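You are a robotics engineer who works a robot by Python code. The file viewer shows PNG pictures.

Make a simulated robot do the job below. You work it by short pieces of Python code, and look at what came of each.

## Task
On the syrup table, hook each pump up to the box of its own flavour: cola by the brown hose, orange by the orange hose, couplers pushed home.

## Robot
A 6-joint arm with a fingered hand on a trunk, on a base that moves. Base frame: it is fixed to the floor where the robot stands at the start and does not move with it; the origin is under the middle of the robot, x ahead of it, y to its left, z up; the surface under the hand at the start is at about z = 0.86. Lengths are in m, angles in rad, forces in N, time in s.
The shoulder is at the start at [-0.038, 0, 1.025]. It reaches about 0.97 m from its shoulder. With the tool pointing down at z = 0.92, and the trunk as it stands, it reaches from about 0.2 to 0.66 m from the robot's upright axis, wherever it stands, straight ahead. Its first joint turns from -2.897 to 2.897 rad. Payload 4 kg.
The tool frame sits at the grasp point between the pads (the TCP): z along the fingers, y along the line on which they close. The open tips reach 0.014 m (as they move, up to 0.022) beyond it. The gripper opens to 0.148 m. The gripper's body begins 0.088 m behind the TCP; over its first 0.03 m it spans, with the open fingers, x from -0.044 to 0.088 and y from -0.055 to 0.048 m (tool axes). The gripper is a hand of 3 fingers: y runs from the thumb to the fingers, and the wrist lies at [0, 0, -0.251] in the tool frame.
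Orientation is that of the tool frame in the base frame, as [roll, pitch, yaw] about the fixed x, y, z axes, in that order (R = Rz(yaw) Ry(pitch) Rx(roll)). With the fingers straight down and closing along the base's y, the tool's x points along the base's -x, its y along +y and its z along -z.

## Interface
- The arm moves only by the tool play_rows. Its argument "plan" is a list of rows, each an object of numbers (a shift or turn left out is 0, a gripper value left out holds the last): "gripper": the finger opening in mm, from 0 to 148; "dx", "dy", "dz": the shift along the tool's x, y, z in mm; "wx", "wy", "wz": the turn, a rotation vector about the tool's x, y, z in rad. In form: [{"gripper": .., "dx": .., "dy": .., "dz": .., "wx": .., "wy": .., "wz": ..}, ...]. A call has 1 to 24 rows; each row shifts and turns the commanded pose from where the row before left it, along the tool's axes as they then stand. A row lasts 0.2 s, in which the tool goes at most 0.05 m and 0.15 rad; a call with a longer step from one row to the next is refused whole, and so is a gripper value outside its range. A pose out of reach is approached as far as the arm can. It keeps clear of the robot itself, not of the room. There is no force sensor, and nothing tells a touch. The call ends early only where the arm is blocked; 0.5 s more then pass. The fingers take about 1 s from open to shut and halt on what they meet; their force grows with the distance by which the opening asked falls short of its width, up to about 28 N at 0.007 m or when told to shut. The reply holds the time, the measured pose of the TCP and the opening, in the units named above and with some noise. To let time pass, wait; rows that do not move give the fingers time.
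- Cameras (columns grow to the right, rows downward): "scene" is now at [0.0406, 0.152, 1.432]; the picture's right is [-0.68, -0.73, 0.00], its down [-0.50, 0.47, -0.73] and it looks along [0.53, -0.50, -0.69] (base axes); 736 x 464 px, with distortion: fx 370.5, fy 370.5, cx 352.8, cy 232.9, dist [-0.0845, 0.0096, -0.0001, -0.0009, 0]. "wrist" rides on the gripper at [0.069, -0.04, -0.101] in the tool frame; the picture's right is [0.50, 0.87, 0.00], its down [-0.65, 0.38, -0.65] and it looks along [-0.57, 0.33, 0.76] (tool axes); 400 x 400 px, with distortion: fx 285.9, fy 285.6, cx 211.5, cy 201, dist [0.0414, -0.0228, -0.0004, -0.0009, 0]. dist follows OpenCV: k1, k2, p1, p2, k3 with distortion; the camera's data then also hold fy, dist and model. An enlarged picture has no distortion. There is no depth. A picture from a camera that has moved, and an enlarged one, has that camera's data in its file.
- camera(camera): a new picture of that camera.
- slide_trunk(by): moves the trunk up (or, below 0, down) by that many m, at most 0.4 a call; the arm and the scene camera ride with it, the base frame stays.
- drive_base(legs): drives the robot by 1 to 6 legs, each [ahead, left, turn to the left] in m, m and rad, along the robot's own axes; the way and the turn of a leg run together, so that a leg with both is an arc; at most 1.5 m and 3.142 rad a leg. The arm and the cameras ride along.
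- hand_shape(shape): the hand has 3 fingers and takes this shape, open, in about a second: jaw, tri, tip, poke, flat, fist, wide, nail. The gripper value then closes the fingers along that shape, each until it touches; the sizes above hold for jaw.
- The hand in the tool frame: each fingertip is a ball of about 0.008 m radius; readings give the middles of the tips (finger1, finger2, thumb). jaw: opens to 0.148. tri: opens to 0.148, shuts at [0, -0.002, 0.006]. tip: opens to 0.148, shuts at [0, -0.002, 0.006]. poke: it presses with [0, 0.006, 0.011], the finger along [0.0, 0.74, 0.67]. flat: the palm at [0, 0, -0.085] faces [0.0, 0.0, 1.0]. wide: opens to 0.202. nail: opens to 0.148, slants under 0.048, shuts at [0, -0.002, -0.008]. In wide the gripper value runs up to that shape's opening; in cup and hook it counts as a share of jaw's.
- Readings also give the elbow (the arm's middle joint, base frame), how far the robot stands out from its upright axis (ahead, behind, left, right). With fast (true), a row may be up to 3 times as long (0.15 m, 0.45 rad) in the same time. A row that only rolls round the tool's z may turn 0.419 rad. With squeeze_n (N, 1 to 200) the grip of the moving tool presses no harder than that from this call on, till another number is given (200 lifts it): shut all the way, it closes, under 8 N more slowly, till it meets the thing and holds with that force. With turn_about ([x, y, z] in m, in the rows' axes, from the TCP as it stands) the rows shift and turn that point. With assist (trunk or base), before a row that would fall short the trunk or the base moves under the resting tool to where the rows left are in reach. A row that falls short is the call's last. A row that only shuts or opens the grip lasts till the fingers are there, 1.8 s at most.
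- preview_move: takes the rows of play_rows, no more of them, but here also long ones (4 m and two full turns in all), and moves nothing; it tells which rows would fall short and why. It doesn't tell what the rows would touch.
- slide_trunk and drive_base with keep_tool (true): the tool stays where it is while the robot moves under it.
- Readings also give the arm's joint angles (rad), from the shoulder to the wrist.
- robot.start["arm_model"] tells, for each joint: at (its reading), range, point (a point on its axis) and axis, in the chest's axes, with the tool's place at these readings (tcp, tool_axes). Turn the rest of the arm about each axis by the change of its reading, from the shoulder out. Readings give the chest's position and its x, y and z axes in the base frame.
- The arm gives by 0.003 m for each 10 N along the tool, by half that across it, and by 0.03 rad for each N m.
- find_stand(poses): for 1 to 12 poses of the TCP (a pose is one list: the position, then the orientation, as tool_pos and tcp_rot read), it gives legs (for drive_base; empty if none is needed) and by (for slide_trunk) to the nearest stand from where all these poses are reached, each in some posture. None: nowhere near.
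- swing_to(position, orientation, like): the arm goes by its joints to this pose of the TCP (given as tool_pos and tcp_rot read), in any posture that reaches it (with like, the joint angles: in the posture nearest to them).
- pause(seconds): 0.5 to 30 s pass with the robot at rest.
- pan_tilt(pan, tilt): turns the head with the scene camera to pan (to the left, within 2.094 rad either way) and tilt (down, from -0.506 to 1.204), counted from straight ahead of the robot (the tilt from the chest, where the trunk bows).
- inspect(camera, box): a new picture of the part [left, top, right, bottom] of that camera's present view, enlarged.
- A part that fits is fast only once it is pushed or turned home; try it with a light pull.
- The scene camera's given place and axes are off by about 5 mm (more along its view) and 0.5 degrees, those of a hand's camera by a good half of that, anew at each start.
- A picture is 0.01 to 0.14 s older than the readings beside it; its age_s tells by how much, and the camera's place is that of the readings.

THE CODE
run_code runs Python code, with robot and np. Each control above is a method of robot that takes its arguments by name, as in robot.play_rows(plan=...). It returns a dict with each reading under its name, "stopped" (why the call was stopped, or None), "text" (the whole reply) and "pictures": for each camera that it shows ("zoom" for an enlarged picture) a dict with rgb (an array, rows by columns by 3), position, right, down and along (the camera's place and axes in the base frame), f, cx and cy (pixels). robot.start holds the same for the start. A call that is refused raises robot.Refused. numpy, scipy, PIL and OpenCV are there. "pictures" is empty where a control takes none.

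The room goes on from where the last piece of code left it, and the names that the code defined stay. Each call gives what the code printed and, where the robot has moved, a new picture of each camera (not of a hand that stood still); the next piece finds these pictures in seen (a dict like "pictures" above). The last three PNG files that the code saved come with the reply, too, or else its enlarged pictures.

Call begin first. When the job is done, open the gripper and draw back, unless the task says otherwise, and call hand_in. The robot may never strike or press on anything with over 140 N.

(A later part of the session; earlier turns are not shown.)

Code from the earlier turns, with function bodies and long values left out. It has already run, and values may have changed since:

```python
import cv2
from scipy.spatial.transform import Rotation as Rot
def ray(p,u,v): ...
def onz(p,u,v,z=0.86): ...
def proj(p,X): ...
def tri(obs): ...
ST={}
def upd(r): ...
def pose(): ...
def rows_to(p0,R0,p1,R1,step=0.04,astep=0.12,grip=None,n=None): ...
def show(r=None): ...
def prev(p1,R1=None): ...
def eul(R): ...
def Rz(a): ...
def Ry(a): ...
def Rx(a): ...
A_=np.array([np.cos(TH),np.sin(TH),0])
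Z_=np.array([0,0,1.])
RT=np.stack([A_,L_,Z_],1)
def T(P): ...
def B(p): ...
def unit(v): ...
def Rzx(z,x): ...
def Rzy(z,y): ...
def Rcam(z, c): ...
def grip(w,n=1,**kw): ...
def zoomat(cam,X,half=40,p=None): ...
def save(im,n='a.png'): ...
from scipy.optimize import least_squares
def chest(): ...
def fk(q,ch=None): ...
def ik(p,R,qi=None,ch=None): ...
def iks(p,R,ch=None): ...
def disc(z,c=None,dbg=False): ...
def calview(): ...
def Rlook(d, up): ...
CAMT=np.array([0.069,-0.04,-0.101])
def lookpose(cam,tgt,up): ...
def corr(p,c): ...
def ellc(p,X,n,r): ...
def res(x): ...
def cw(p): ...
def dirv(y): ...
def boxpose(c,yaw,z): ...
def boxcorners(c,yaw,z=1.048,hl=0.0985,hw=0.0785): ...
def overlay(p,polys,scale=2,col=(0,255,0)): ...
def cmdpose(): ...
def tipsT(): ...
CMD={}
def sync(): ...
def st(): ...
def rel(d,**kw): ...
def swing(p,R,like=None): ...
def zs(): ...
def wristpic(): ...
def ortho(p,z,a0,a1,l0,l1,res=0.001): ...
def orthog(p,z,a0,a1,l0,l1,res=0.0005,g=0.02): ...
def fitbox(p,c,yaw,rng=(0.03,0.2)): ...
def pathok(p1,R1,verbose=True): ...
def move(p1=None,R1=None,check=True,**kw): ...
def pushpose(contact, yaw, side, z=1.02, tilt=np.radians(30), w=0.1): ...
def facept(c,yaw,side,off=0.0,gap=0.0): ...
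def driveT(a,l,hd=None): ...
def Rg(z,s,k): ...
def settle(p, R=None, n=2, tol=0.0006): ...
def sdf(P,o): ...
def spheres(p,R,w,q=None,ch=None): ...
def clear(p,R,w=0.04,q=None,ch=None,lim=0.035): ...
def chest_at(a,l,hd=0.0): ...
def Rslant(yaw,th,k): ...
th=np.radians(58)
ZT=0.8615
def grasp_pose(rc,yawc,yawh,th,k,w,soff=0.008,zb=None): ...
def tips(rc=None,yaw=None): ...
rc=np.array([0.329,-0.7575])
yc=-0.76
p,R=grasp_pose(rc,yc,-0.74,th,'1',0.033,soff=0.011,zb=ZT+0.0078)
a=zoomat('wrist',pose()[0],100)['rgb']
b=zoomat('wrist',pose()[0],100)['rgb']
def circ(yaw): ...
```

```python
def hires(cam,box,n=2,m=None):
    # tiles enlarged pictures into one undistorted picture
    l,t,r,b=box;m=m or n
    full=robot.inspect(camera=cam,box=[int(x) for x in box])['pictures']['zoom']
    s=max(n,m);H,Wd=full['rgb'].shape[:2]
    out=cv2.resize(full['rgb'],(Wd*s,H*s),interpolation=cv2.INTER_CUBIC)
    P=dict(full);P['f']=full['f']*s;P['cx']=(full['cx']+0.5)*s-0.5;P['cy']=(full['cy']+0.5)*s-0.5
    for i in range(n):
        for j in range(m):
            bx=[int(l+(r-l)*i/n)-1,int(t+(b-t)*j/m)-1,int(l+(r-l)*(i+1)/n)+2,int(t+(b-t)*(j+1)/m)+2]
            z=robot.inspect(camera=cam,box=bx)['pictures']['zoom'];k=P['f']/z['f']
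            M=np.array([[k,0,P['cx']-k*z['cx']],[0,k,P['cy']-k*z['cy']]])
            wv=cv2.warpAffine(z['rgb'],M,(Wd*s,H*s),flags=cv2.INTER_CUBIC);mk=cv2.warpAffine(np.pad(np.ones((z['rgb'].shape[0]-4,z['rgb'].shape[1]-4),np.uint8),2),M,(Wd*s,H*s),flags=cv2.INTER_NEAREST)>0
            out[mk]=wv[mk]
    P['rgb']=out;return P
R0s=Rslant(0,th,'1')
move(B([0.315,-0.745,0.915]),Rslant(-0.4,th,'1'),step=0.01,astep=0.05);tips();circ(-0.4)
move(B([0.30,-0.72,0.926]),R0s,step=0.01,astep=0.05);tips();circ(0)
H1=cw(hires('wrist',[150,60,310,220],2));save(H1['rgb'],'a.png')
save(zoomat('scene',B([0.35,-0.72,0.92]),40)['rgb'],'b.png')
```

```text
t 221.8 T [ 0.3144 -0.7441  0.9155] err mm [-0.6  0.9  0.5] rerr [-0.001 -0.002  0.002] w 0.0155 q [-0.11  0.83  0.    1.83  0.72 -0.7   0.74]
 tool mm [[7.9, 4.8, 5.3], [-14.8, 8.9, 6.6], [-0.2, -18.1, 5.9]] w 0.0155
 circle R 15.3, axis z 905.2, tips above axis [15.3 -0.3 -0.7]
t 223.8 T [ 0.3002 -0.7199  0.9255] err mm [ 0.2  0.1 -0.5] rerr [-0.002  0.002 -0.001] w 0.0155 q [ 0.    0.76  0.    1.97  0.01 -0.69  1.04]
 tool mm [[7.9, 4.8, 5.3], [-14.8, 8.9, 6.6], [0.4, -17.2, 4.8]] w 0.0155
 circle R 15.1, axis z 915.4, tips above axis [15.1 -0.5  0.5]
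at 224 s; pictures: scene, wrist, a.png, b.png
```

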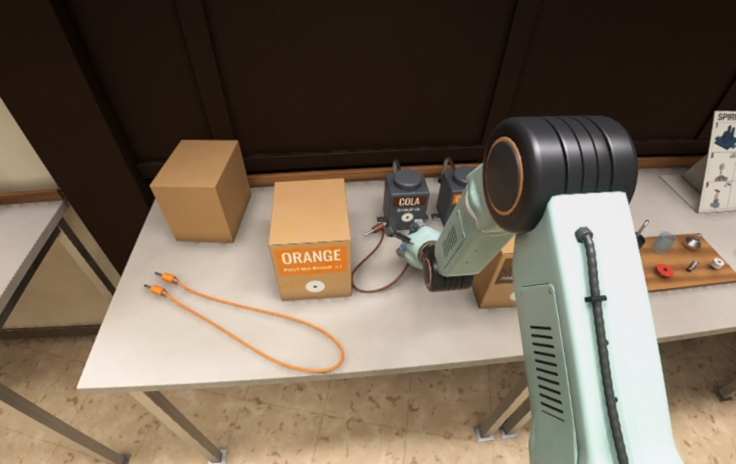

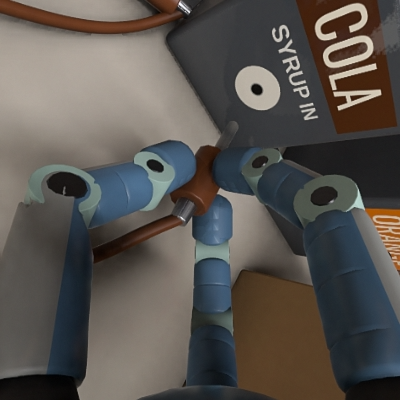

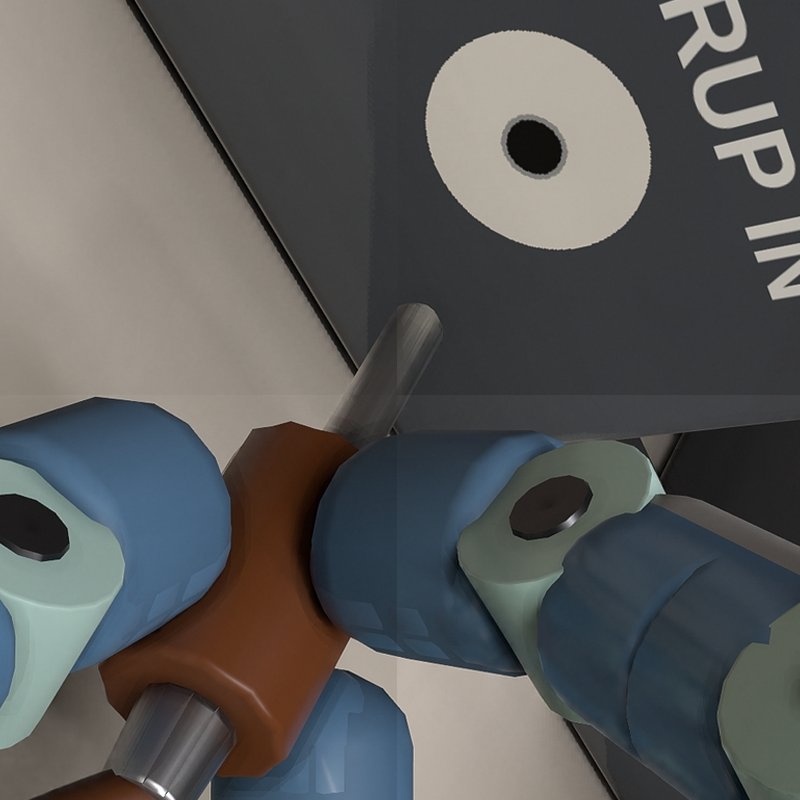

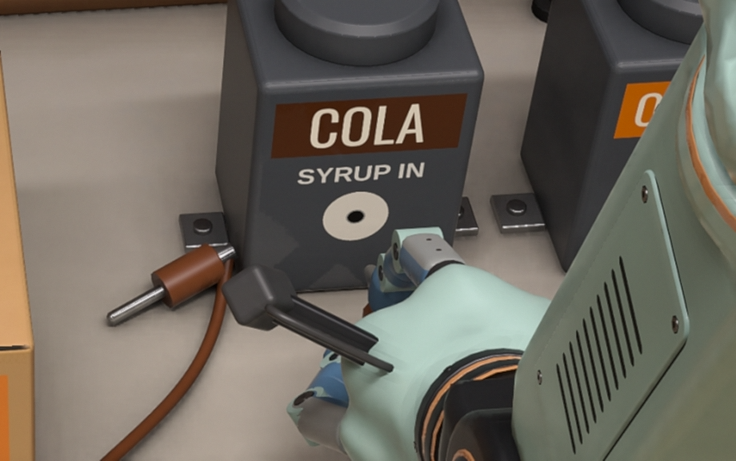

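```python
def sockview(X,rad):
    p=robot.camera(camera='wrist')['pictures']['wrist'];d=np.dot(X-p['position'],p['along'])
    z=zoomat('wrist',X,max(33,286*rad*1.7/d),p);b=disc(z)
    if b is None: print('no disc');return None
    return (cw({k:x for k,x in z.items() if k!='rgb'}),np.array(b[1][0]),b[1][1])
def sockfit(V,X0,n,rad):
    s=least_squares(lambda X:np.concatenate([(ellc(p,X,n,rad)-uv)/p['f']*1000 for p,uv,_ in V]),X0)
    print('socket',T(s.x),'res mrad',np.round(s.fun,1),'dia',[round(e[1]/p['f']*np.dot(s.x-p['position'],p['along'])*1000,1) for p,uv,e in V]);return s.x
X0=B([0.384,-0.721,0.916]);V=[];home=CMD['p'].copy()
for d in ([0,0,0],[0,-0.04,0.0],[0,-0.03,0.05],[0,0.025,0.03],[0.015,0,-0.025],[0,0,0]):
    move(home+RT@np.array(d),step=0.012,quiet=True);v=sockview(X0,0.015)
    if v:V.append(v)
XS=sockfit(V,X0,A_,0.015);tips();circ(0)
H1=cw(hires('wrist',[150,90,290,230],2));save(H1['rgb'],'a.png')
```

```text
no disc
no disc
socket [ 0.3842 -0.7212  0.9094] res mrad [-0.2  1.8  0.2  0.1  0.9 -2.2 -1.1  0.6] dia [np.float64(30.2), np.float64(32.3), np.float64(29.8), np.float64(30.1)]
 tool mm [[7.9, 4.8, 5.3], [-14.4, 8.5, 6.0], [-0.3, -18.5, 5.9]] w 0.0161
 circle R 15.2, axis z 916.1, tips above axis [15.2  0.1 -1. ]
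at 231 s; pictures: scene, wrist, a.png
```

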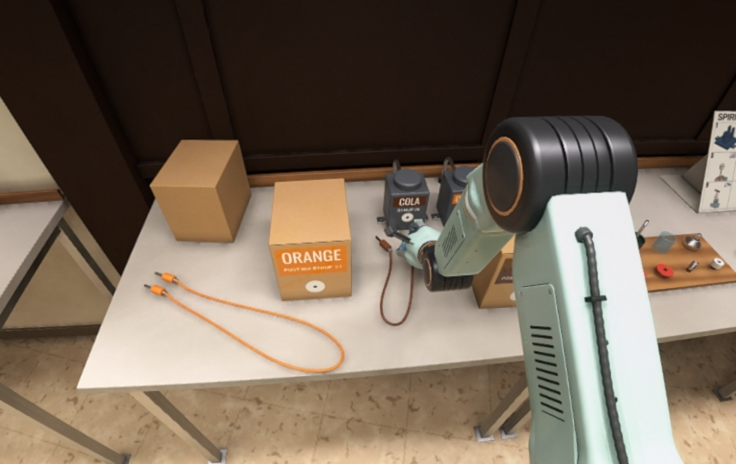

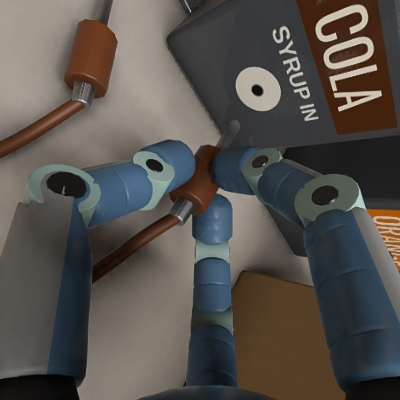

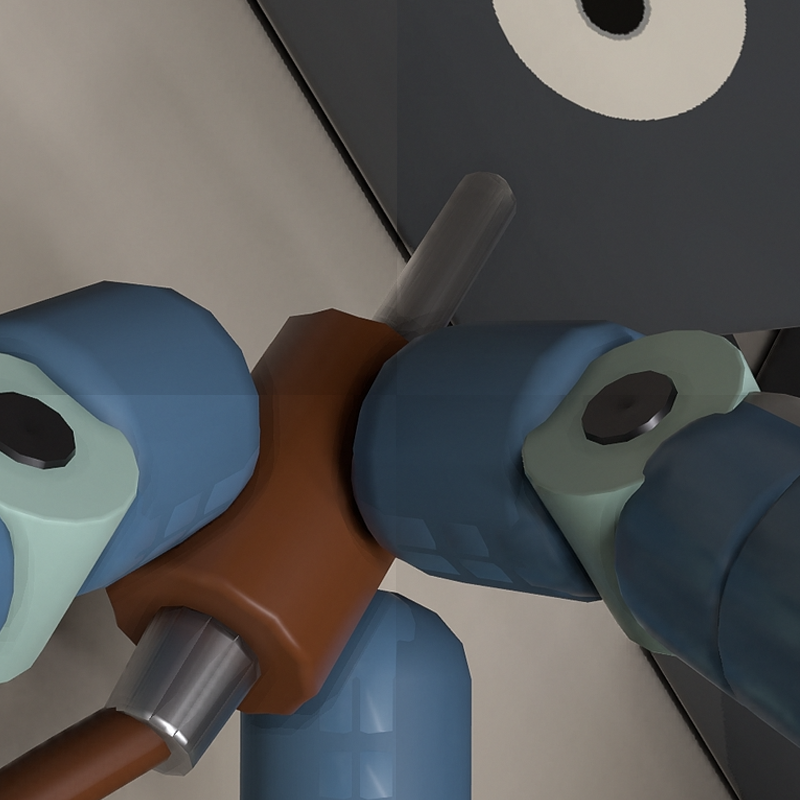

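```python
def fitcoupler(H,yaw,pinL,pinR,bodyL,bodyR,tip,rear,Rb=0.0097,Rp=0.0029,L=0.058,usef=True,P0=None):
    tp=np.array([B(x) for x in tipsT()]);d0=RT@dirv(yaw)
    def ax(x): return x[:3],RT@np.array([np.cos(x[3])*np.cos(x[4]),np.sin(x[3])*np.cos(x[4]),np.sin(x[4])])
    def ld(uv,P,d):
        o,w=ray(H,*uv);n=unit(np.cross(w,d));return abs((P-o)@n)
    def pd(uv,X):
        o,w=ray(H,*uv);return np.cross(X-o,w)
    def f(x):
        P,d=ax(x);o=[]
        o+=[(ld(u,P,d)-x[5])/0.0001 for u in pinL+pinR]
        o+=[(ld(u,P,d)-x[6])/0.0003 for u in bodyL+bodyR]
        o+=list(pd(tip,P+d*(L-0.001))/0.0005)+list(pd(rear,P)/0.0005)
        if usef: o+=[(np.linalg.norm(np.cross(t-P,d))-x[7])/0.0006 for t in tp]
        o+=[(x[5]-Rp)/0.0002,(x[6]-Rb)/0.0004,(x[7]-0.0155)/0.001]
        return np.array(o)
    if P0 is None: P0=tp[1:].mean(0)-0.011*d0
    s=least_squares(f,np.r_[P0,yaw,0,Rp,Rb,0.0155],x_scale=[1e-3]*3+[.02,.02,1e-4,1e-4,1e-4]);P,d=ax(s.x)
    print('rear',T(P),'tip',T(P+d*L),'yaw,pitch',s.x[3:5],'radii',s.x[5:]*1000,'res',np.round(s.fun,1))
    return P,d
P,d=fitcoupler(H1,0,[(466,178),(422,245),(378,316)],[(516,207),(483,263),(447,326)],[(287,320),(255,372),(107,592)],[(394,560),(318,690)],(494,180),(207,637))
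fitcoupler(H1,0,[(466,178),(422,245),(378,316)],[(516,207),(483,263),(447,326)],[(287,320),(255,372),(107,592)],[(394,560),(318,690)],(494,180),(207,637),usef=False)
def cylrings(P,d,L=0.058):
    e1=unit(np.cross(d,Z_));e2=np.cross(d,e1);t=np.linspace(0,2*np.pi,13)[:-1]
    return [[P+d*s+r*(np.cos(a)*e1+np.sin(a)*e2) for a in t] for s,r in((0,.0097),(.030,.0097),(.030,.0029),(L-.002,.0029),(-.009,.0038))]
save(overlay(H1,cylrings(P,d),1))
print(tipsT())
```

```text
rear [ 0.2905 -0.719   0.9165] tip [ 0.3485 -0.7181  0.9149] yaw,pitch [ 0.016  -0.0278] radii [ 2.8058  9.1532 15.3061] res [-0.7  0.5 -0.2 -0.8 -0.3  1.2  0.3 -0.4 -0.3 -0.  -0.6  0.6  0.1  0.5
  1.2  0.1  0.4  0.1 -0.2 -0.1 -0.5 -1.4 -0.2]
rear [ 0.2932 -0.7224  0.9118] tip [ 0.3512 -0.7197  0.9126] yaw,pitch [0.0466 0.0137] radii [ 2.8837  9.5093 15.5   ] res [-0.8  0.6 -0.1 -0.9 -0.3  1.4  0.2 -0.4  0.   0.1 -0.3  0.6  0.1  0.5
  1.3  0.1  0.4 -0.1 -0.5  0. ]
[[ 0.3095 -0.7197  0.9313]
 [ 0.3008 -0.7341  0.9162]
 [ 0.3001 -0.7036  0.9151]]
at 231 s; pictures: a.png
```

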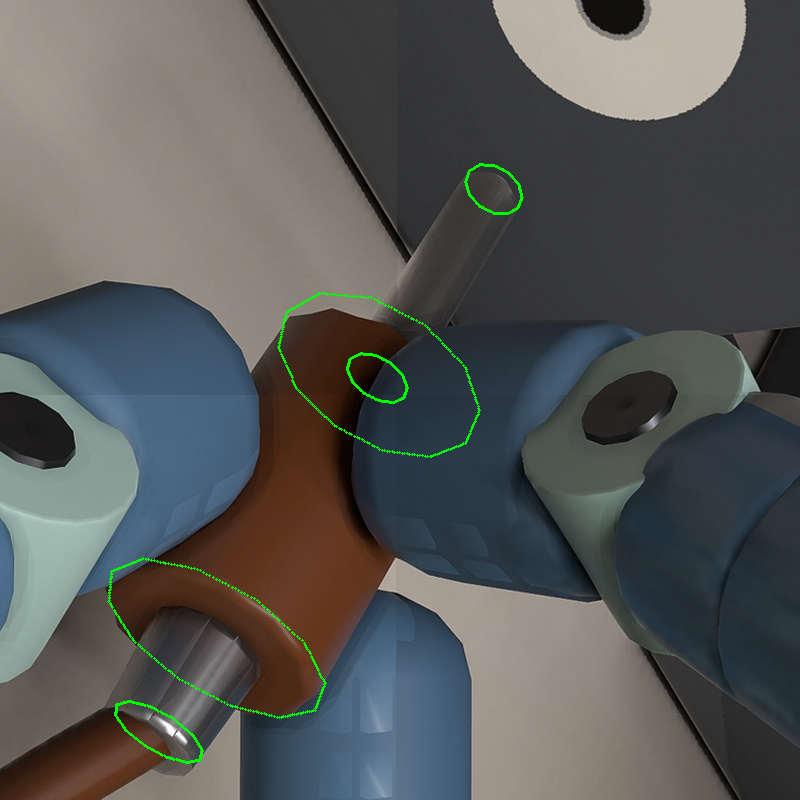

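```python
HOLD={}
def sethold(tip,d,H=None):
    p,R=pose();HOLD['tip']=R.T@(tip-p);HOLD['d']=R.T@unit(d)
def tipnow():
    p,R=pose();return p+R@HOLD['tip'],R@HOLD['d']
def aim(X,n,gap,rot=True,step=0.008,trim=2):
    t,d=tipnow();p,R=pose()
    dR=np.eye(3)
    if rot:
        ax=np.cross(d,n);dR=Rot.from_rotvec(ax).as_matrix()
    tgt=X-n*gap
    pn=tgt-dR@R@HOLD['tip']
    move(CMD['p']+(pn-p),dR@CMD['R'],step=step,astep=0.04,quiet=True)
    for i in range(trim):
        e=tgt-tipnow()[0]
        if np.linalg.norm(e)<0.0005:break
        move(CMD['p']+e,check=False,quiet=True)
    st();t,d=tipnow();print(' tip-hole mm',np.round(RT.T@(t-X)*1000,1),'dir',RT.T@d)
sethold(B([0.3495,-0.7187,0.914]),RT@unit([1,0.025,-0.012]))
aim(XS,A_,0.006)
def check(X,n,rad=0.015):
    t,d=tipnow();ims=[]
    z=cw(zoomat('wrist',(X+t)/2,40));b=disc(z)
    im=z['rgb'].copy()
    for Q,c in((t,(0,255,0)),(X,(255,0,0))):
        u,v=proj(z,Q)[0];cv2.drawMarker(im,(int(round(u)),int(round(v))),c,cv2.MARKER_CROSS,9,1)
    ims.append(cv2.resize(im,(800,800),interpolation=cv2.INTER_CUBIC))
    s=zoomat('scene',X,38);u,v=proj(s,X)[0];im=s['rgb'].copy()
    for Q,c in((t,(0,255,0)),(t-d*0.02,(0,255,0)),(X,(255,0,0))):
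        uu,vv=proj(s,Q)[0];cv2.drawMarker(im,(int(round(uu)),int(round(vv))),c,cv2.MARKER_CROSS,5,1)
    u0=int(np.clip(u-100,0,im.shape[1]-200));v0=int(np.clip(v-80,0,im.shape[0]-200))
    ims.append(cv2.resize(im[v0:v0+200,u0:u0+200],(800,800),interpolation=cv2.INTER_CUBIC))
    save(np.hstack(ims),'a.png');return z,s
z,s=check(XS,A_)
```

```text
t 233.5 T [ 0.3291 -0.7219  0.9195] err mm [ 0.1 -0.1 -0.7] rerr [-0.002  0.006 -0.001] w 0.0161 q [ 0.    0.82  0.    1.86  0.05 -0.64  1.02]
 tip-hole mm [-5.6 -1.1 -1.8] dir [ 1.      0.0009 -0.0032]
at 234 s; pictures: scene, wrist, a.png
```

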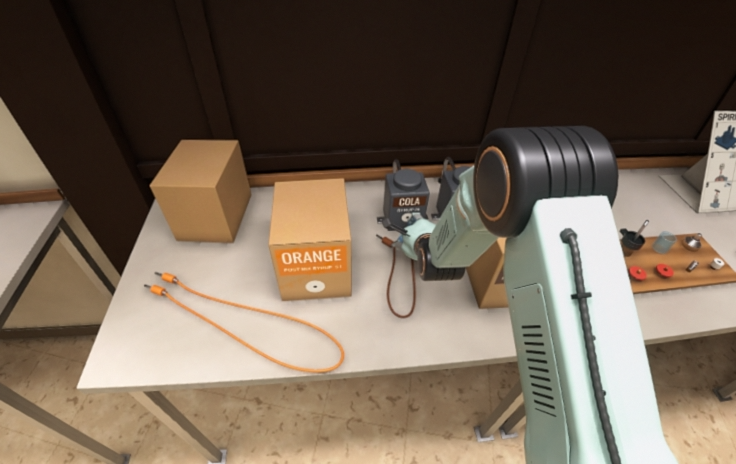

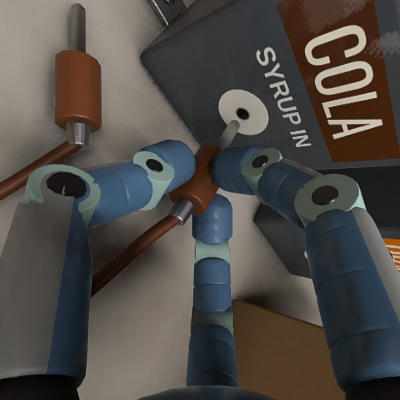

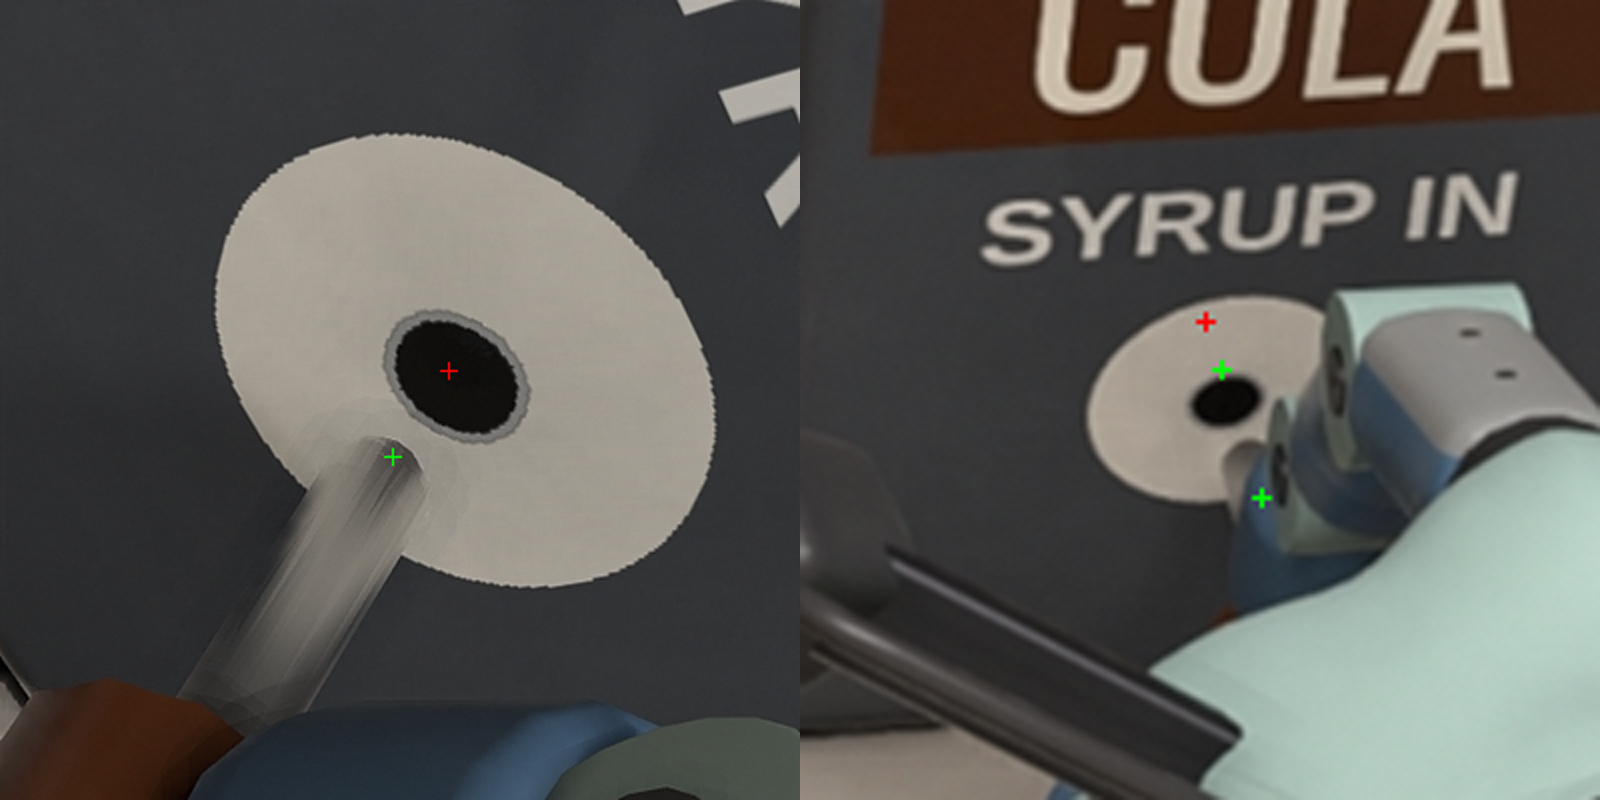

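```python
def off(X):
    t,d=tipnow();return RT.T@(t-X)
def adv(X,da,gain=0.7,step=0.003,yaw=0.0):
    o=Rz(-yaw)@off(X);rel(Rz(yaw)@np.array([da,-gain*o[1],-gain*o[2]]),step=step,quiet=True,check=False)
    print(' tip-hole mm',np.round(Rz(-yaw)@off(X)*1000,1),'err',np.round(RT.T@(pose()[0]-CMD['p'])*1000,1),'w',ST['gripper_width'])
HOLD['tip']=HOLD['tip']+pose()[1].T@RT@np.array([0.0006,-0.0005,-0.0003])
adv(XS,0.002);adv(XS,0.002);adv(XS,0.003);tips()
z,s=check(XS,A_)
```

```text
tip-hole mm [-2.9  0.2 -0. ] err [ 0.2  0.6 -0.1] w 0.0161
 tip-hole mm [-1.2 -2.4 -0.9] err [-0.  -1.9 -1. ] w 0.0161
 tip-hole mm [2.9 1.2 2.2] err [ 1.  -0.1  1.4] w 0.0161
 tool mm [[7.9, 4.8, 5.3], [-14.4, 8.5, 6.0], [-0.3, -18.5, 5.9]] w 0.0161
at 236 s; pictures: scene, wrist, a.png
```

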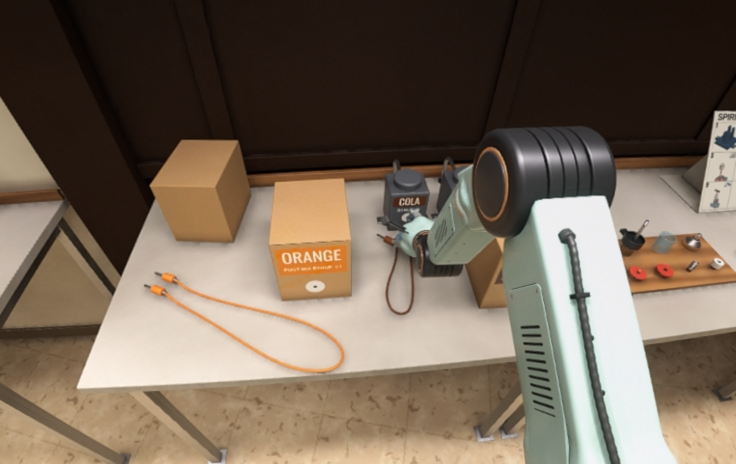

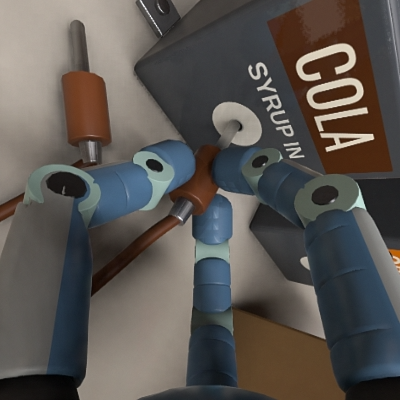

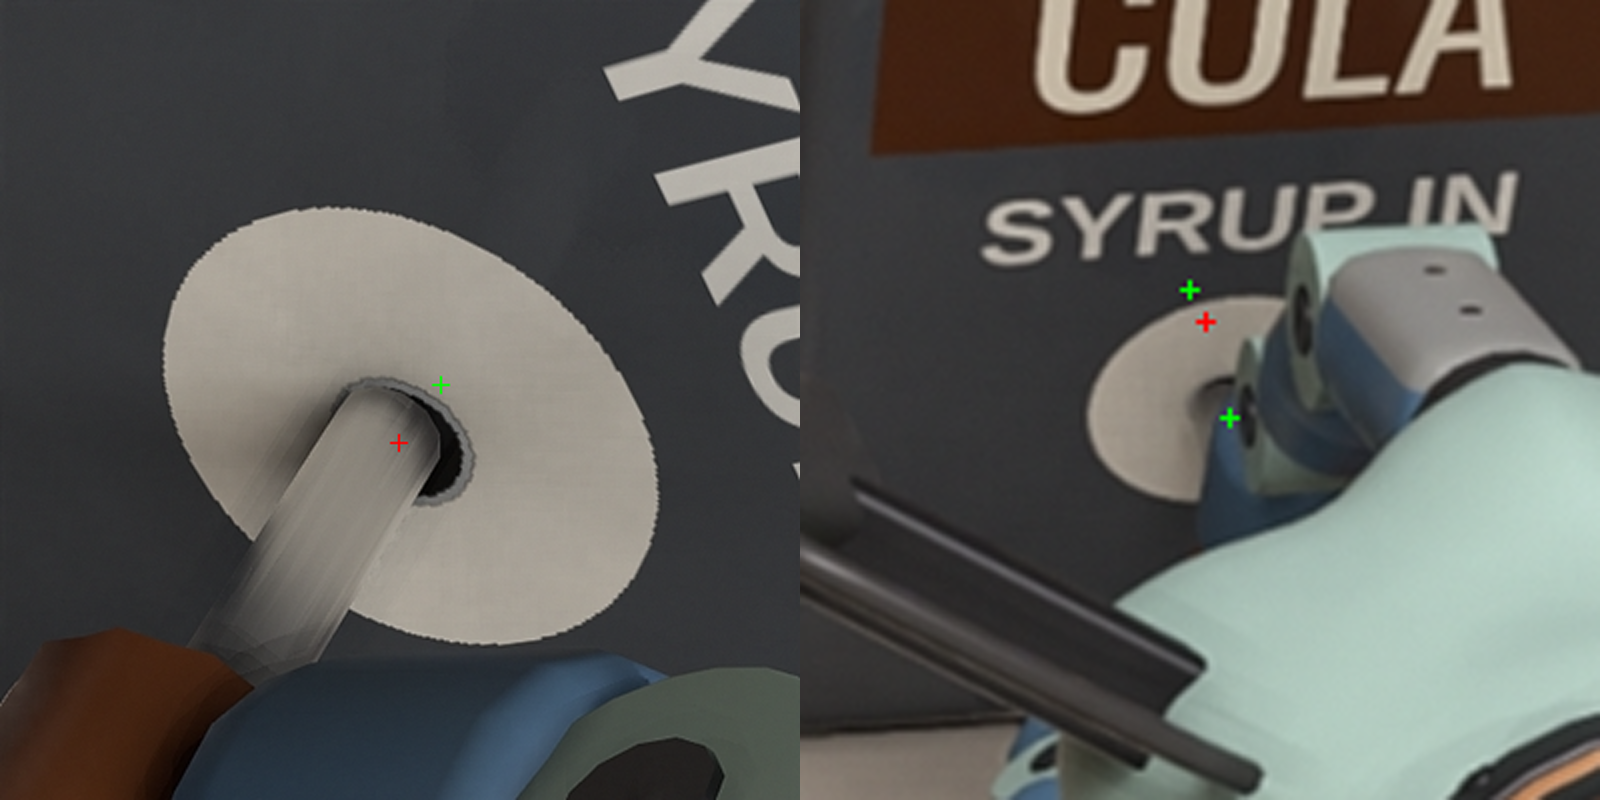

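```python
rel([0.003,-0.0006,-0.0004],step=0.002,check=False);print(off(XS)*1000)
ims=[]
for i in range(3):
    rel([0.004,0,0],step=0.002,check=False);print(off(XS)*1000);tips()
    ims.append(zoomat('wrist',tipnow()[0]-A_*0.03,70)['rgb'])
save(np.hstack(ims))
```

```text
t 236.3 T [ 0.3387 -0.72    0.9225] err mm [-0.3 -0.3  0.6] rerr [-0.001  0.005  0.001] w 0.0161 q [-0.    0.82  0.    1.83  0.06 -0.62  1.02]
[4.5325 0.4064 0.9717]
t 237.1 T [ 0.3437 -0.7201  0.9221] err mm [ 0.7 -0.3  0.2] rerr [-0.002  0.004  0.001] w 0.0161 q [-0.    0.83  0.    1.81  0.06 -0.61  1.02]
[9.5433 0.2924 0.6215]
 tool mm [[7.9, 4.8, 5.3], [-14.4, 8.5, 6.0], [-0.3, -18.5, 5.9]] w 0.0161
t 238.0 T [ 0.3455 -0.7201  0.9213] err mm [-1.5 -0.4 -0.6] rerr [-0.002  0.006 -0.001] w 0.0164 q [-0.    0.83  0.    1.8   0.06 -0.6   1.02]
[11.3815  0.2042 -0.2961]
 tool mm [[9.0, 4.3, 5.3], [-14.9, 8.4, 6.8], [-0.4, -17.4, 4.9]] w 0.0164
t 238.7 T [ 0.3482 -0.7206  0.921 ] err mm [-2.8 -0.9 -0.9] rerr [-0.002  0.009  0.003] w 0.0163 q [-0.    0.83  0.    1.79  0.06 -0.59  1.02]
[13.9813 -0.1576 -0.7388]
 tool mm [[7.3, 4.4, 5.2], [-14.9, 8.4, 6.8], [-0.4, -17.4, 4.9]] w 0.0163
at 239 s; pictures: scene, wrist, a.png
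```

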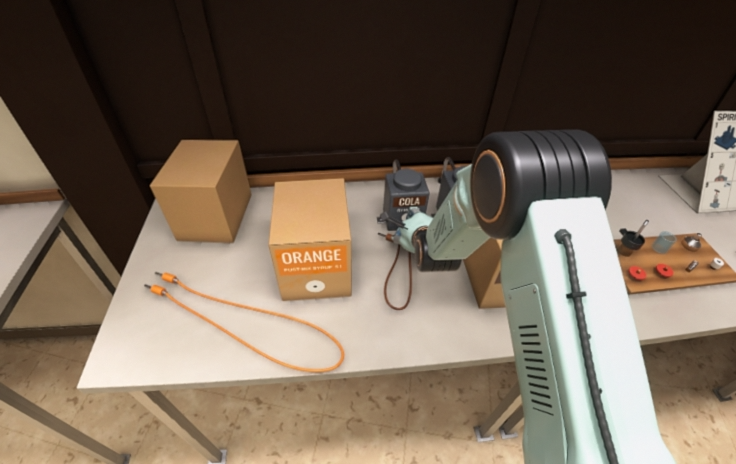

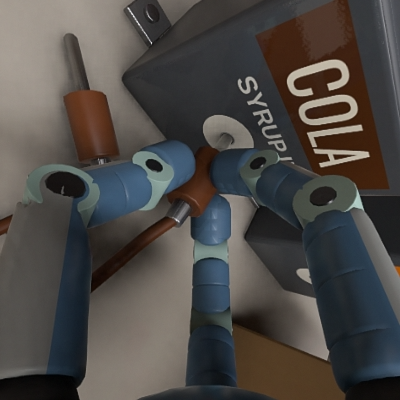

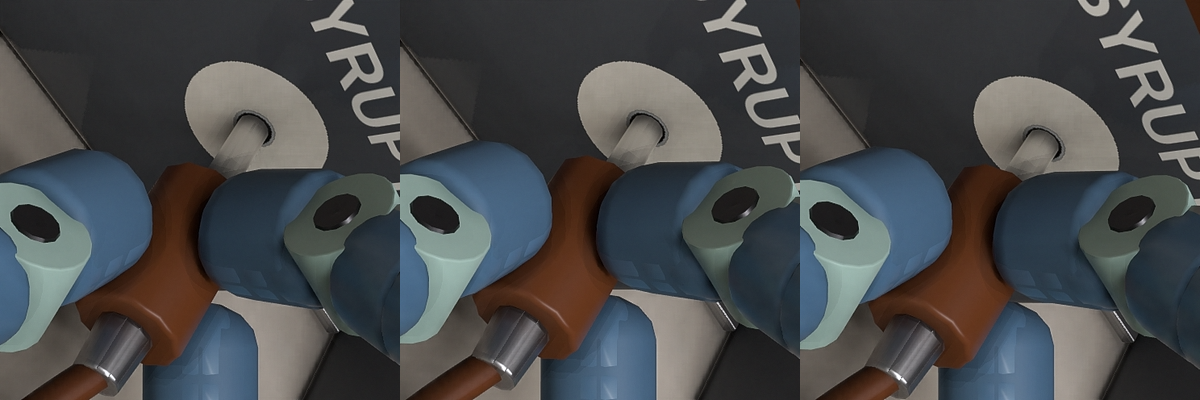

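```python
grip(0,squeeze_n=12);tips()
ims=[]
for i in range(4):
    rel([0.004,0,0],step=0.002,check=False);print(off(XS)*1000);tips()
    ims.append(robot.inspect(camera='wrist',box=[150,95,290,235])['pictures']['zoom']['rgb'])
save(np.hstack(ims))
```

```text
tool mm [[6.1, 3.3, 5.1], [-14.9, 8.4, 6.8], [0.2, -17.3, 4.4]] w 0.0155
t 240.1 T [ 0.3534 -0.7215  0.9225] err mm [-1.6 -1.7  0.6] rerr [-0.003  0.006  0.002] w 0.0155 q [-0.    0.84  0.    1.77  0.06 -0.58  1.02]
[19.2327 -1.0602  0.9289]
 tool mm [[6.5, 3.1, 5.4], [-14.9, 8.4, 6.8], [0.2, -17.3, 4.4]] w 0.0155
t 240.9 T [ 0.3539 -0.7204  0.9223] err mm [-5.1 -0.6  0.4] rerr [0.    0.005 0.005] w 0.016 q [-0.    0.84  0.    1.76  0.06 -0.58  1.02]
[19.7814  0.2312  0.7808]
 tool mm [[6.5, 3.1, 5.4], [-14.9, 8.4, 6.8], [0.2, -17.3, 4.4]] w 0.016
t 241.6 T [ 0.356  -0.7201  0.9215] err mm [-7.  -0.4 -0.4] rerr [-0.002  0.007  0.   ] w 0.0168 q [-0.    0.85  0.    1.75  0.06 -0.56  1.01]
[21.8571  0.2212 -0.121 ]
 tool mm [[5.7, 2.6, 4.5], [-14.9, 8.4, 6.8], [0.2, -17.3, 4.4]] w 0.0168
t 242.5 T [ 0.3622 -0.7206  0.9225] err mm [-4.7 -0.8  0.6] rerr [-0.003  0.003 -0.001] w 0.0164 q [-0.    0.86  0.    1.74  0.06 -0.56  1.01]
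[28.1484 -0.2864  1.0715]
 tool mm [[5.2, 2.1, 4.0], [-16.3, 6.5, 5.5], [-0.2, -16.0, 5.2]] w 0.0164
at 242 s; pictures: scene, wrist, a.png
```

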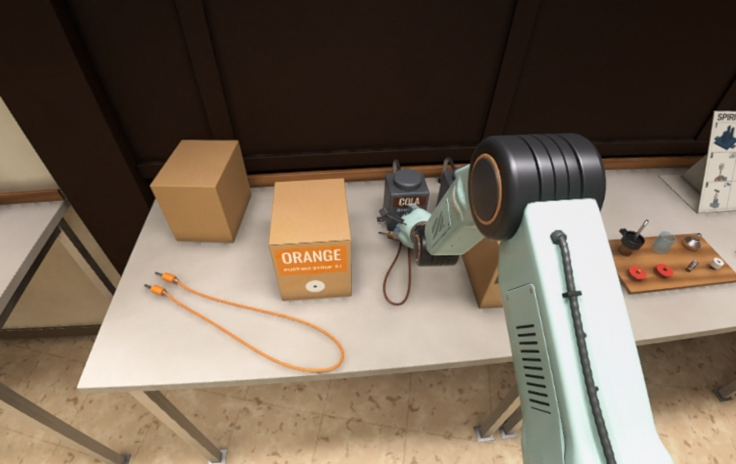

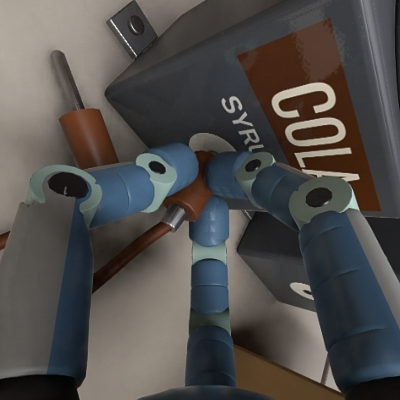

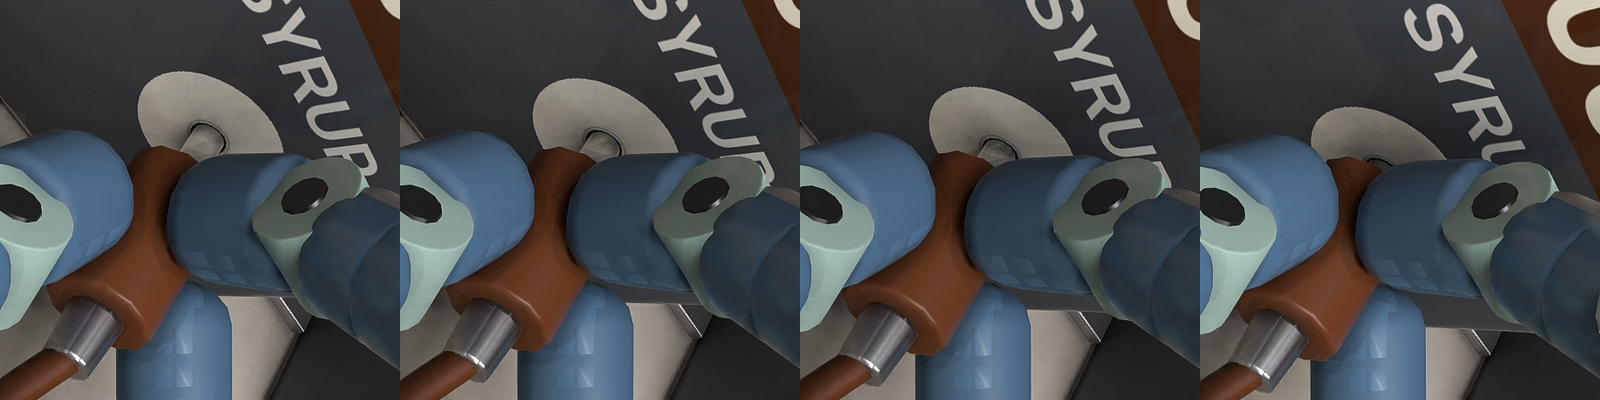

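```python
rel([-0.004,0,0],step=0.002,check=False)
grip(50,squeeze_n=6);st()
def lookgap(X,yaw=0,name='a.png'):
    z=cw(zoomat('wrist',X-RT@dirv(yaw)*0.015,50))
    P=X-RT@dirv(yaw)*0.030
    im=overlay(z,cylrings(P,RT@dirv(yaw),0.032),2)
    save(np.hstack([cv2.resize(z['rgb'],None,fx=2,fy=2,interpolation=cv2.INTER_CUBIC),im]),name);return z
rel([0,0,0.02],step=0.01)
grip(90)
rel([0.01,0.0,0.03],step=0.01)
move(B([0.385,-0.72,1.08]))
print(clear(CMD['p'],CMD['R'],0.09,ST['joint angles']))
```

```text
t 243.4 T [ 0.3613 -0.7196  0.9231] err mm [-1.7  0.1  1.2] rerr [-0.002 -0.001 -0.002] w 0.0164 q [-0.    0.85  0.    1.74  0.06 -0.57  1.01]
t 244.9 T [ 0.3612 -0.7205  0.9208] err mm [-1.8 -0.7 -1.1] rerr [-0.004 -0.    -0.001] w 0.05 q [-0.    0.86  0.    1.74  0.06 -0.57  1.01]
t 246.0 T [ 0.3586 -0.7201  0.9395] err mm [-4.4 -0.4 -2.4] rerr [-0.002  0.001  0.001] w 0.0503 q [-0.    0.81  0.    1.76  0.06 -0.55  1.01]
t 249.5 T [ 0.3732 -0.7207  0.9723] err mm [ 0.2 -1.   0.4] rerr [-0.003 -0.002  0.001] w 0.0914 q [-0.    0.77  0.    1.72  0.08 -0.47  1.  ]
t 250.6 T [ 0.3849 -0.7213  1.0799] err mm [-0.1 -1.3 -0.1] rerr [-0.003 -0.    -0.001] w 0.0893 q [ 0.    0.58  0.    1.67  0.13 -0.23  0.93]
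[]
at 251 s; pictures: scene, wrist
```

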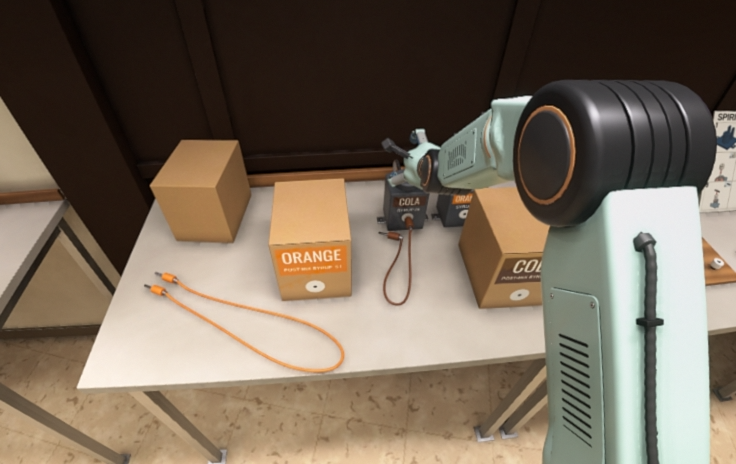

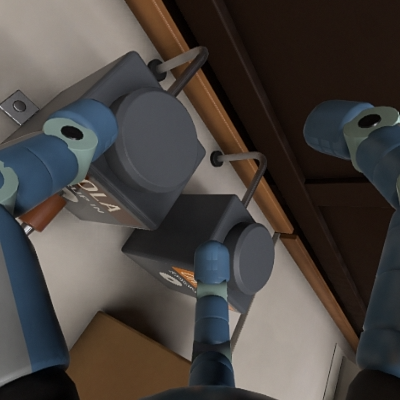

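```python
grip(148)
R=Rslant(0,np.radians(35),'1')
p=B([0.378,-0.68,1.23])-R@CAMT;print(T(p),clear(p,R,0.148))
print(pathok(p,R))
move(p,R)
z=lookgap(XS)
save(zoomat('scene',XS,38)['rgb'],'b.png')
```

```text
[ 0.4034 -0.7491  1.1245] []
True
t 253.0 T [ 0.4032 -0.7491  1.1232] err mm [-0.1  0.1 -1.3] rerr [-0.003  0.    -0.006] w 0.1469 q [0.06 0.67 0.   1.13 0.04 0.64 0.98]
at 253 s; pictures: scene, wrist, a.png, b.png
```

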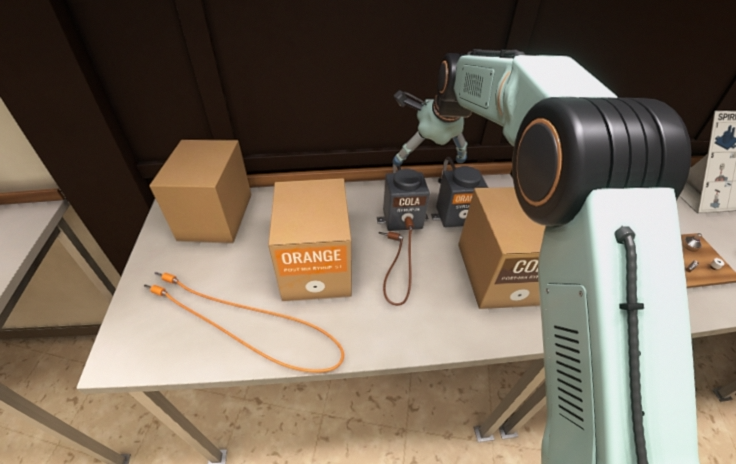

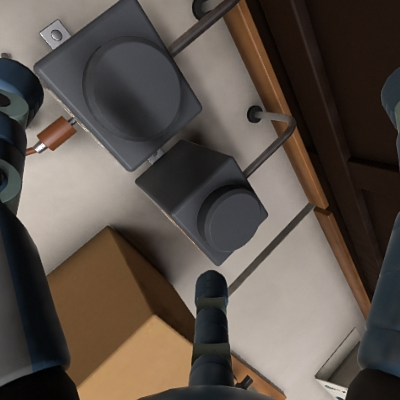

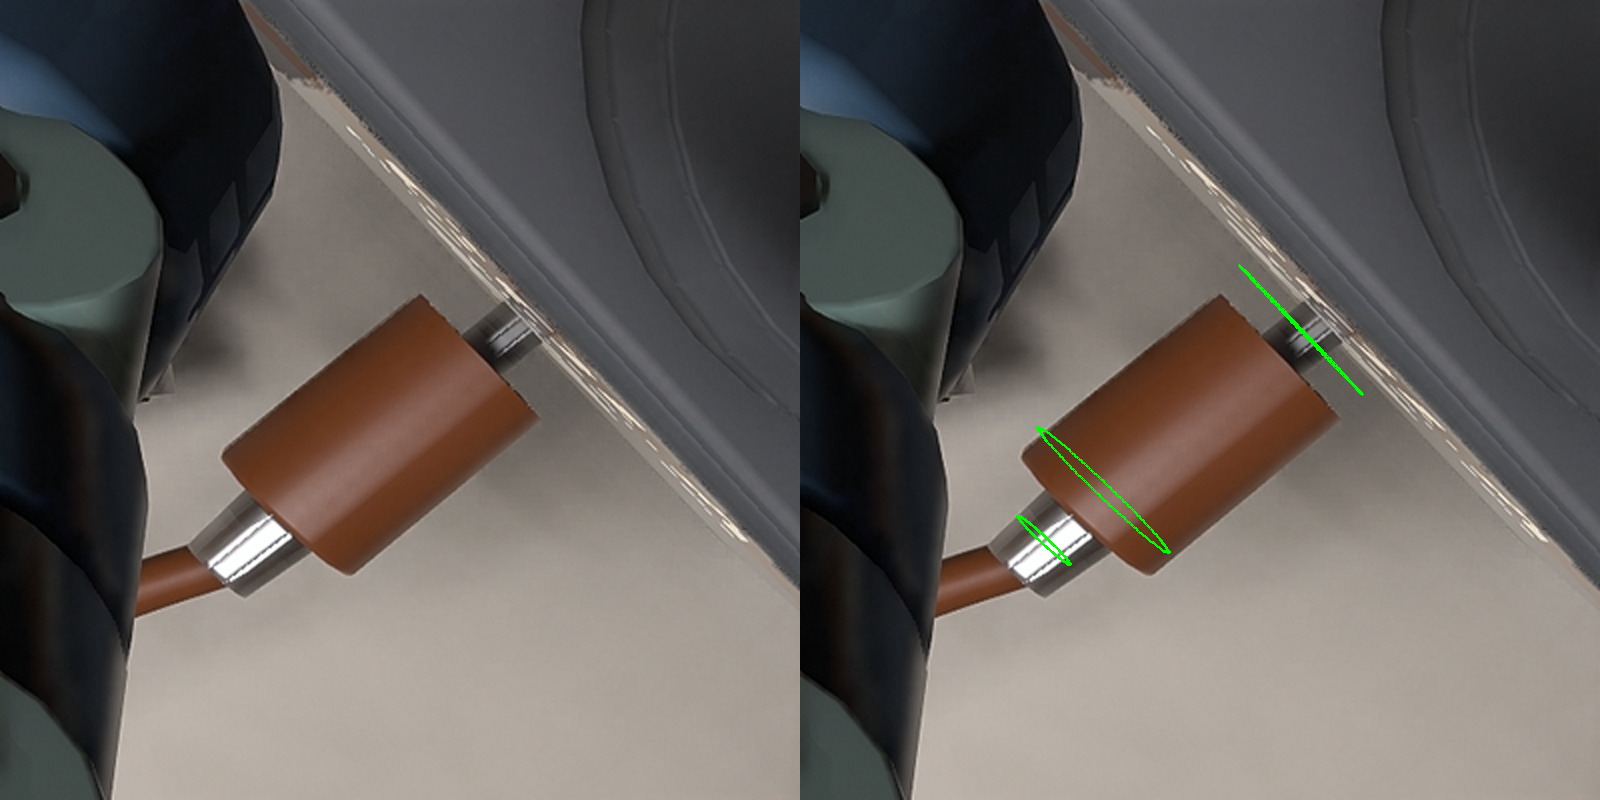

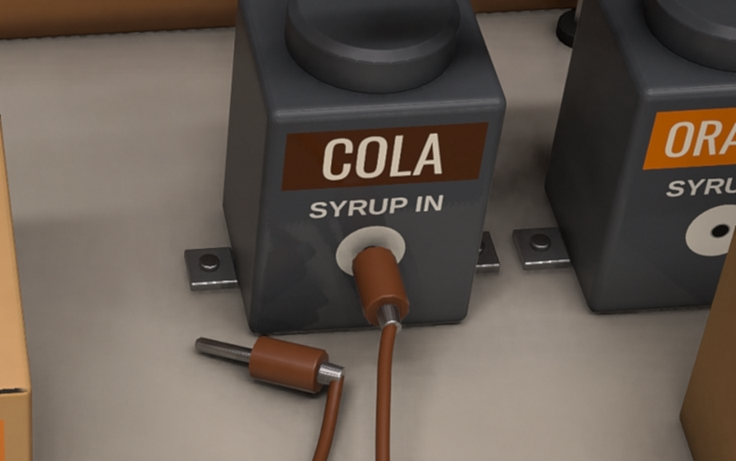

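```python
def pushpose2(X,yaw,sback,thp,k='1'):
    R=Rslant(yaw,thp,k);return X-RT@dirv(yaw)*sback-R[:,2]*0.006,R
thp=np.radians(70)
p,R=pushpose2(XS,0,0.0365+0.022,thp)
q,e=ik(p,R,[0,0.9,0,1.8,0,-0.8,1]);print(T(p),q,e,clear(p,R,0.036,q))
move(B([0.30,-0.72,1.08]),Rslant(0,np.radians(45),'1'),grip=36)
move(B([0.305,-0.721,0.98]),R)
move(p,R,step=0.015);settle(p)
grip(13,squeeze_n=8);upd(robot.pause(seconds=0.5));tips()
save(robot.inspect(camera='wrist',box=[140,100,290,250])['pictures']['zoom']['rgb'])
```

```text
[ 0.3201 -0.7212  0.9115] [ 0.0109  0.9155  0.      1.9137 -0.0018 -1.0007  1.0488] 2.6291502134568725e-08 ['fing-table 28']
t 254.2 T [ 0.3008 -0.7215  1.0793] err mm [ 0.8 -1.5 -0.7] rerr [-0.002  0.001  0.003] w 0.0885 q [0.01 0.4  0.   1.84 0.1  0.02 0.95]
t 255.6 T [ 0.3056 -0.722   0.9796] err mm [ 0.6 -1.  -0.4] rerr [-0.    -0.001  0.   ] w 0.0359 q [ 0.01  0.73  0.    2.04 -0.   -0.93  1.05]
t 257.1 T [ 0.3203 -0.722   0.9118] err mm [ 0.2 -0.7  0.3] rerr [-0.001 -0.001 -0.002] w 0.0347 q [ 0.01  0.92  0.    1.92 -0.   -1.    1.05]
t 258.2 T [ 0.3192 -0.7217  0.9112] err mm [-0.5 -0.1 -1. ] rerr [-0.001  0.001  0.001] w 0.0347 q [ 0.01  0.91  0.    1.92 -0.   -1.    1.05]
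 tool mm [[13.0, 7.8, 5.9], [-13.0, 7.1, 6.3], [0.0, -16.2, 6.0]] w 0.0146
at 260 s; pictures: scene, wrist, a.png
```

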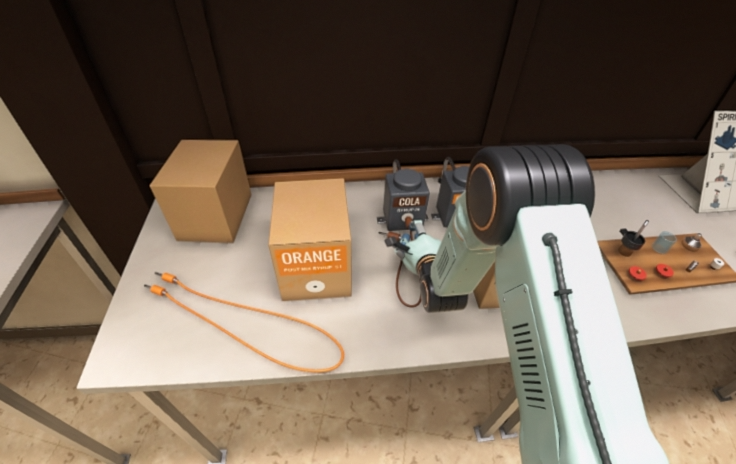

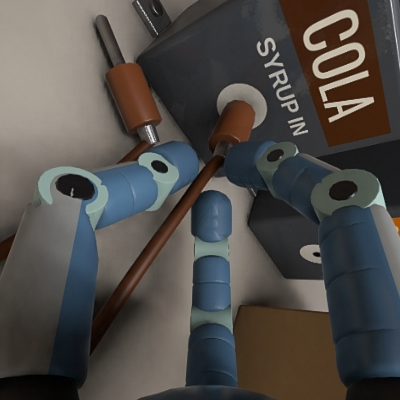

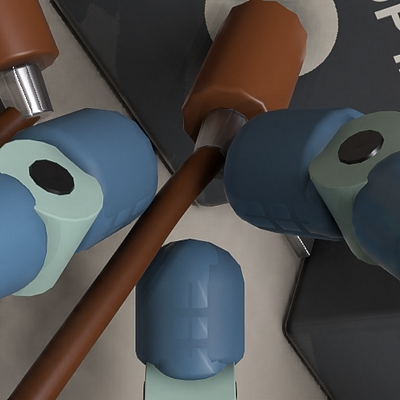

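```python
rel([0.010,0,0],step=0.003,check=False)
grip(0,squeeze_n=10);upd(robot.pause(seconds=0.5));tips();print(tipsT())
ims=[]
for i in range(7):
    rel([0.003,0,0],step=0.003,check=False);tips();print('  top ball',tipsT()[0])
    ims.append(robot.inspect(camera='wrist',box=[160,90,290,220])['pictures']['zoom']['rgb'])
    if (RT.T@(CMD['p']-pose()[0]))[0]>0.011:break
while len(ims)<8: ims.append(ims[0]*0)
save(np.vstack([np.hstack(ims[:4]),np.hstack(ims[4:8])]))
```

```text
t 261.6 T [ 0.3288 -0.7222  0.9138] err mm [-0.9 -0.6  1.6] rerr [-0.001  0.001  0.001] w 0.0126 q [ 0.01  0.92  0.    1.88 -0.   -0.98  1.05]
 tool mm [[8.5, 5.0, 5.8], [-8.5, 3.7, 7.1], [-0.3, -11.4, 7.1]] w 0.0016
[[ 0.3367 -0.7214  0.9203]
 [ 0.3327 -0.7288  0.9054]
 [ 0.3325 -0.7116  0.905 ]]
t 263.5 T [ 0.3289 -0.7225  0.9122] err mm [-3.8 -0.9  0. ] rerr [-0.001  0.    -0.   ] w 0.0016 q [ 0.01  0.92  0.    1.88 -0.   -0.97  1.05]
 tool mm [[8.5, 5.0, 5.8], [-8.5, 3.7, 7.1], [-0.3, -11.4, 7.1]] w 0.0016
  top ball [ 0.3377 -0.7226  0.9195]
t 264.2 T [ 0.3288 -0.7223  0.912 ] err mm [-6.9 -0.7 -0.2] rerr [-0.003  0.005  0.003] w 0.0012 q [ 0.01  0.92  0.    1.88 -0.   -0.96  1.05]
 tool mm [[8.5, 5.0, 5.8], [-7.4, 2.7, 7.3], [-0.3, -11.4, 7.1]] w 0.0012
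  top ball [ 0.3377 -0.7223  0.9192]
t 264.8 T [ 0.3327 -0.7221  0.9132] err mm [-6.  -0.5  1. ] rerr [-0.003  0.005  0.002] w 0.0017 q [ 0.01  0.92  0.    1.87 -0.   -0.96  1.05]
 tool mm [[8.5, 5.0, 5.8], [-7.4, 2.7, 7.3], [-0.3, -11.4, 7.1]] w 0.0017
  top ball [ 0.3415 -0.7221  0.9204]
t 265.4 T [ 0.3357 -0.7221  0.913 ] err mm [-6.  -0.5  0.8] rerr [-0.003  0.005  0.003] w 0.0017 q [ 0.01  0.92  0.    1.86 -0.   -0.95  1.05]
 tool mm [[8.5, 5.0, 5.8], [-7.4, 2.7, 7.3], [-0.3, -11.4, 7.1]] w 0.0017
  top ball [ 0.3446 -0.7221  0.9202]
t 265.9 T [ 0.3371 -0.7229  0.9128] err mm [-7.6 -1.3  0.6] rerr [-0.003  0.005  0.003] w 0.0021 q [ 0.01  0.93  0.    1.85 -0.   -0.95  1.05]
 tool mm [[8.5, 5.0, 5.8], [-7.4, 2.7, 7.3], [-0.3, -11.4, 7.1]] w 0.0021
  top ball [ 0.3459 -0.723   0.92  ]
t 266.3 T [ 0.3368 -0.7225  0.9115] err mm [-10.8  -0.9  -0.7] rerr [-0.     0.005  0.001] w 0.0022 q [ 0.01  0.93  0.    1.85  0.   -0.94  1.05]
 tool mm [[8.5, 5.0, 5.8], [-8.2, 4.3, 7.0], [-0.3, -11.4, 7.1]] w 0.0022
  top ball [ 0.3457 -0.7226  0.9187]
t 266.8 T [ 0.3377 -0.7206  0.913 ] err mm [-13.    1.    0.8] rerr [-0.001  0.007  0.001] w 0.0024 q [ 0.01  0.93  0.    1.84  0.   -0.93  1.05]
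 tool mm [[8.5, 5.0, 5.8], [-8.2, 4.3, 7.0], [-0.3, -11.4, 7.1]] w 0.0024
  top ball [ 0.3465 -0.7207  0.9202]
at 267 s; pictures: scene, wrist, a.png
```

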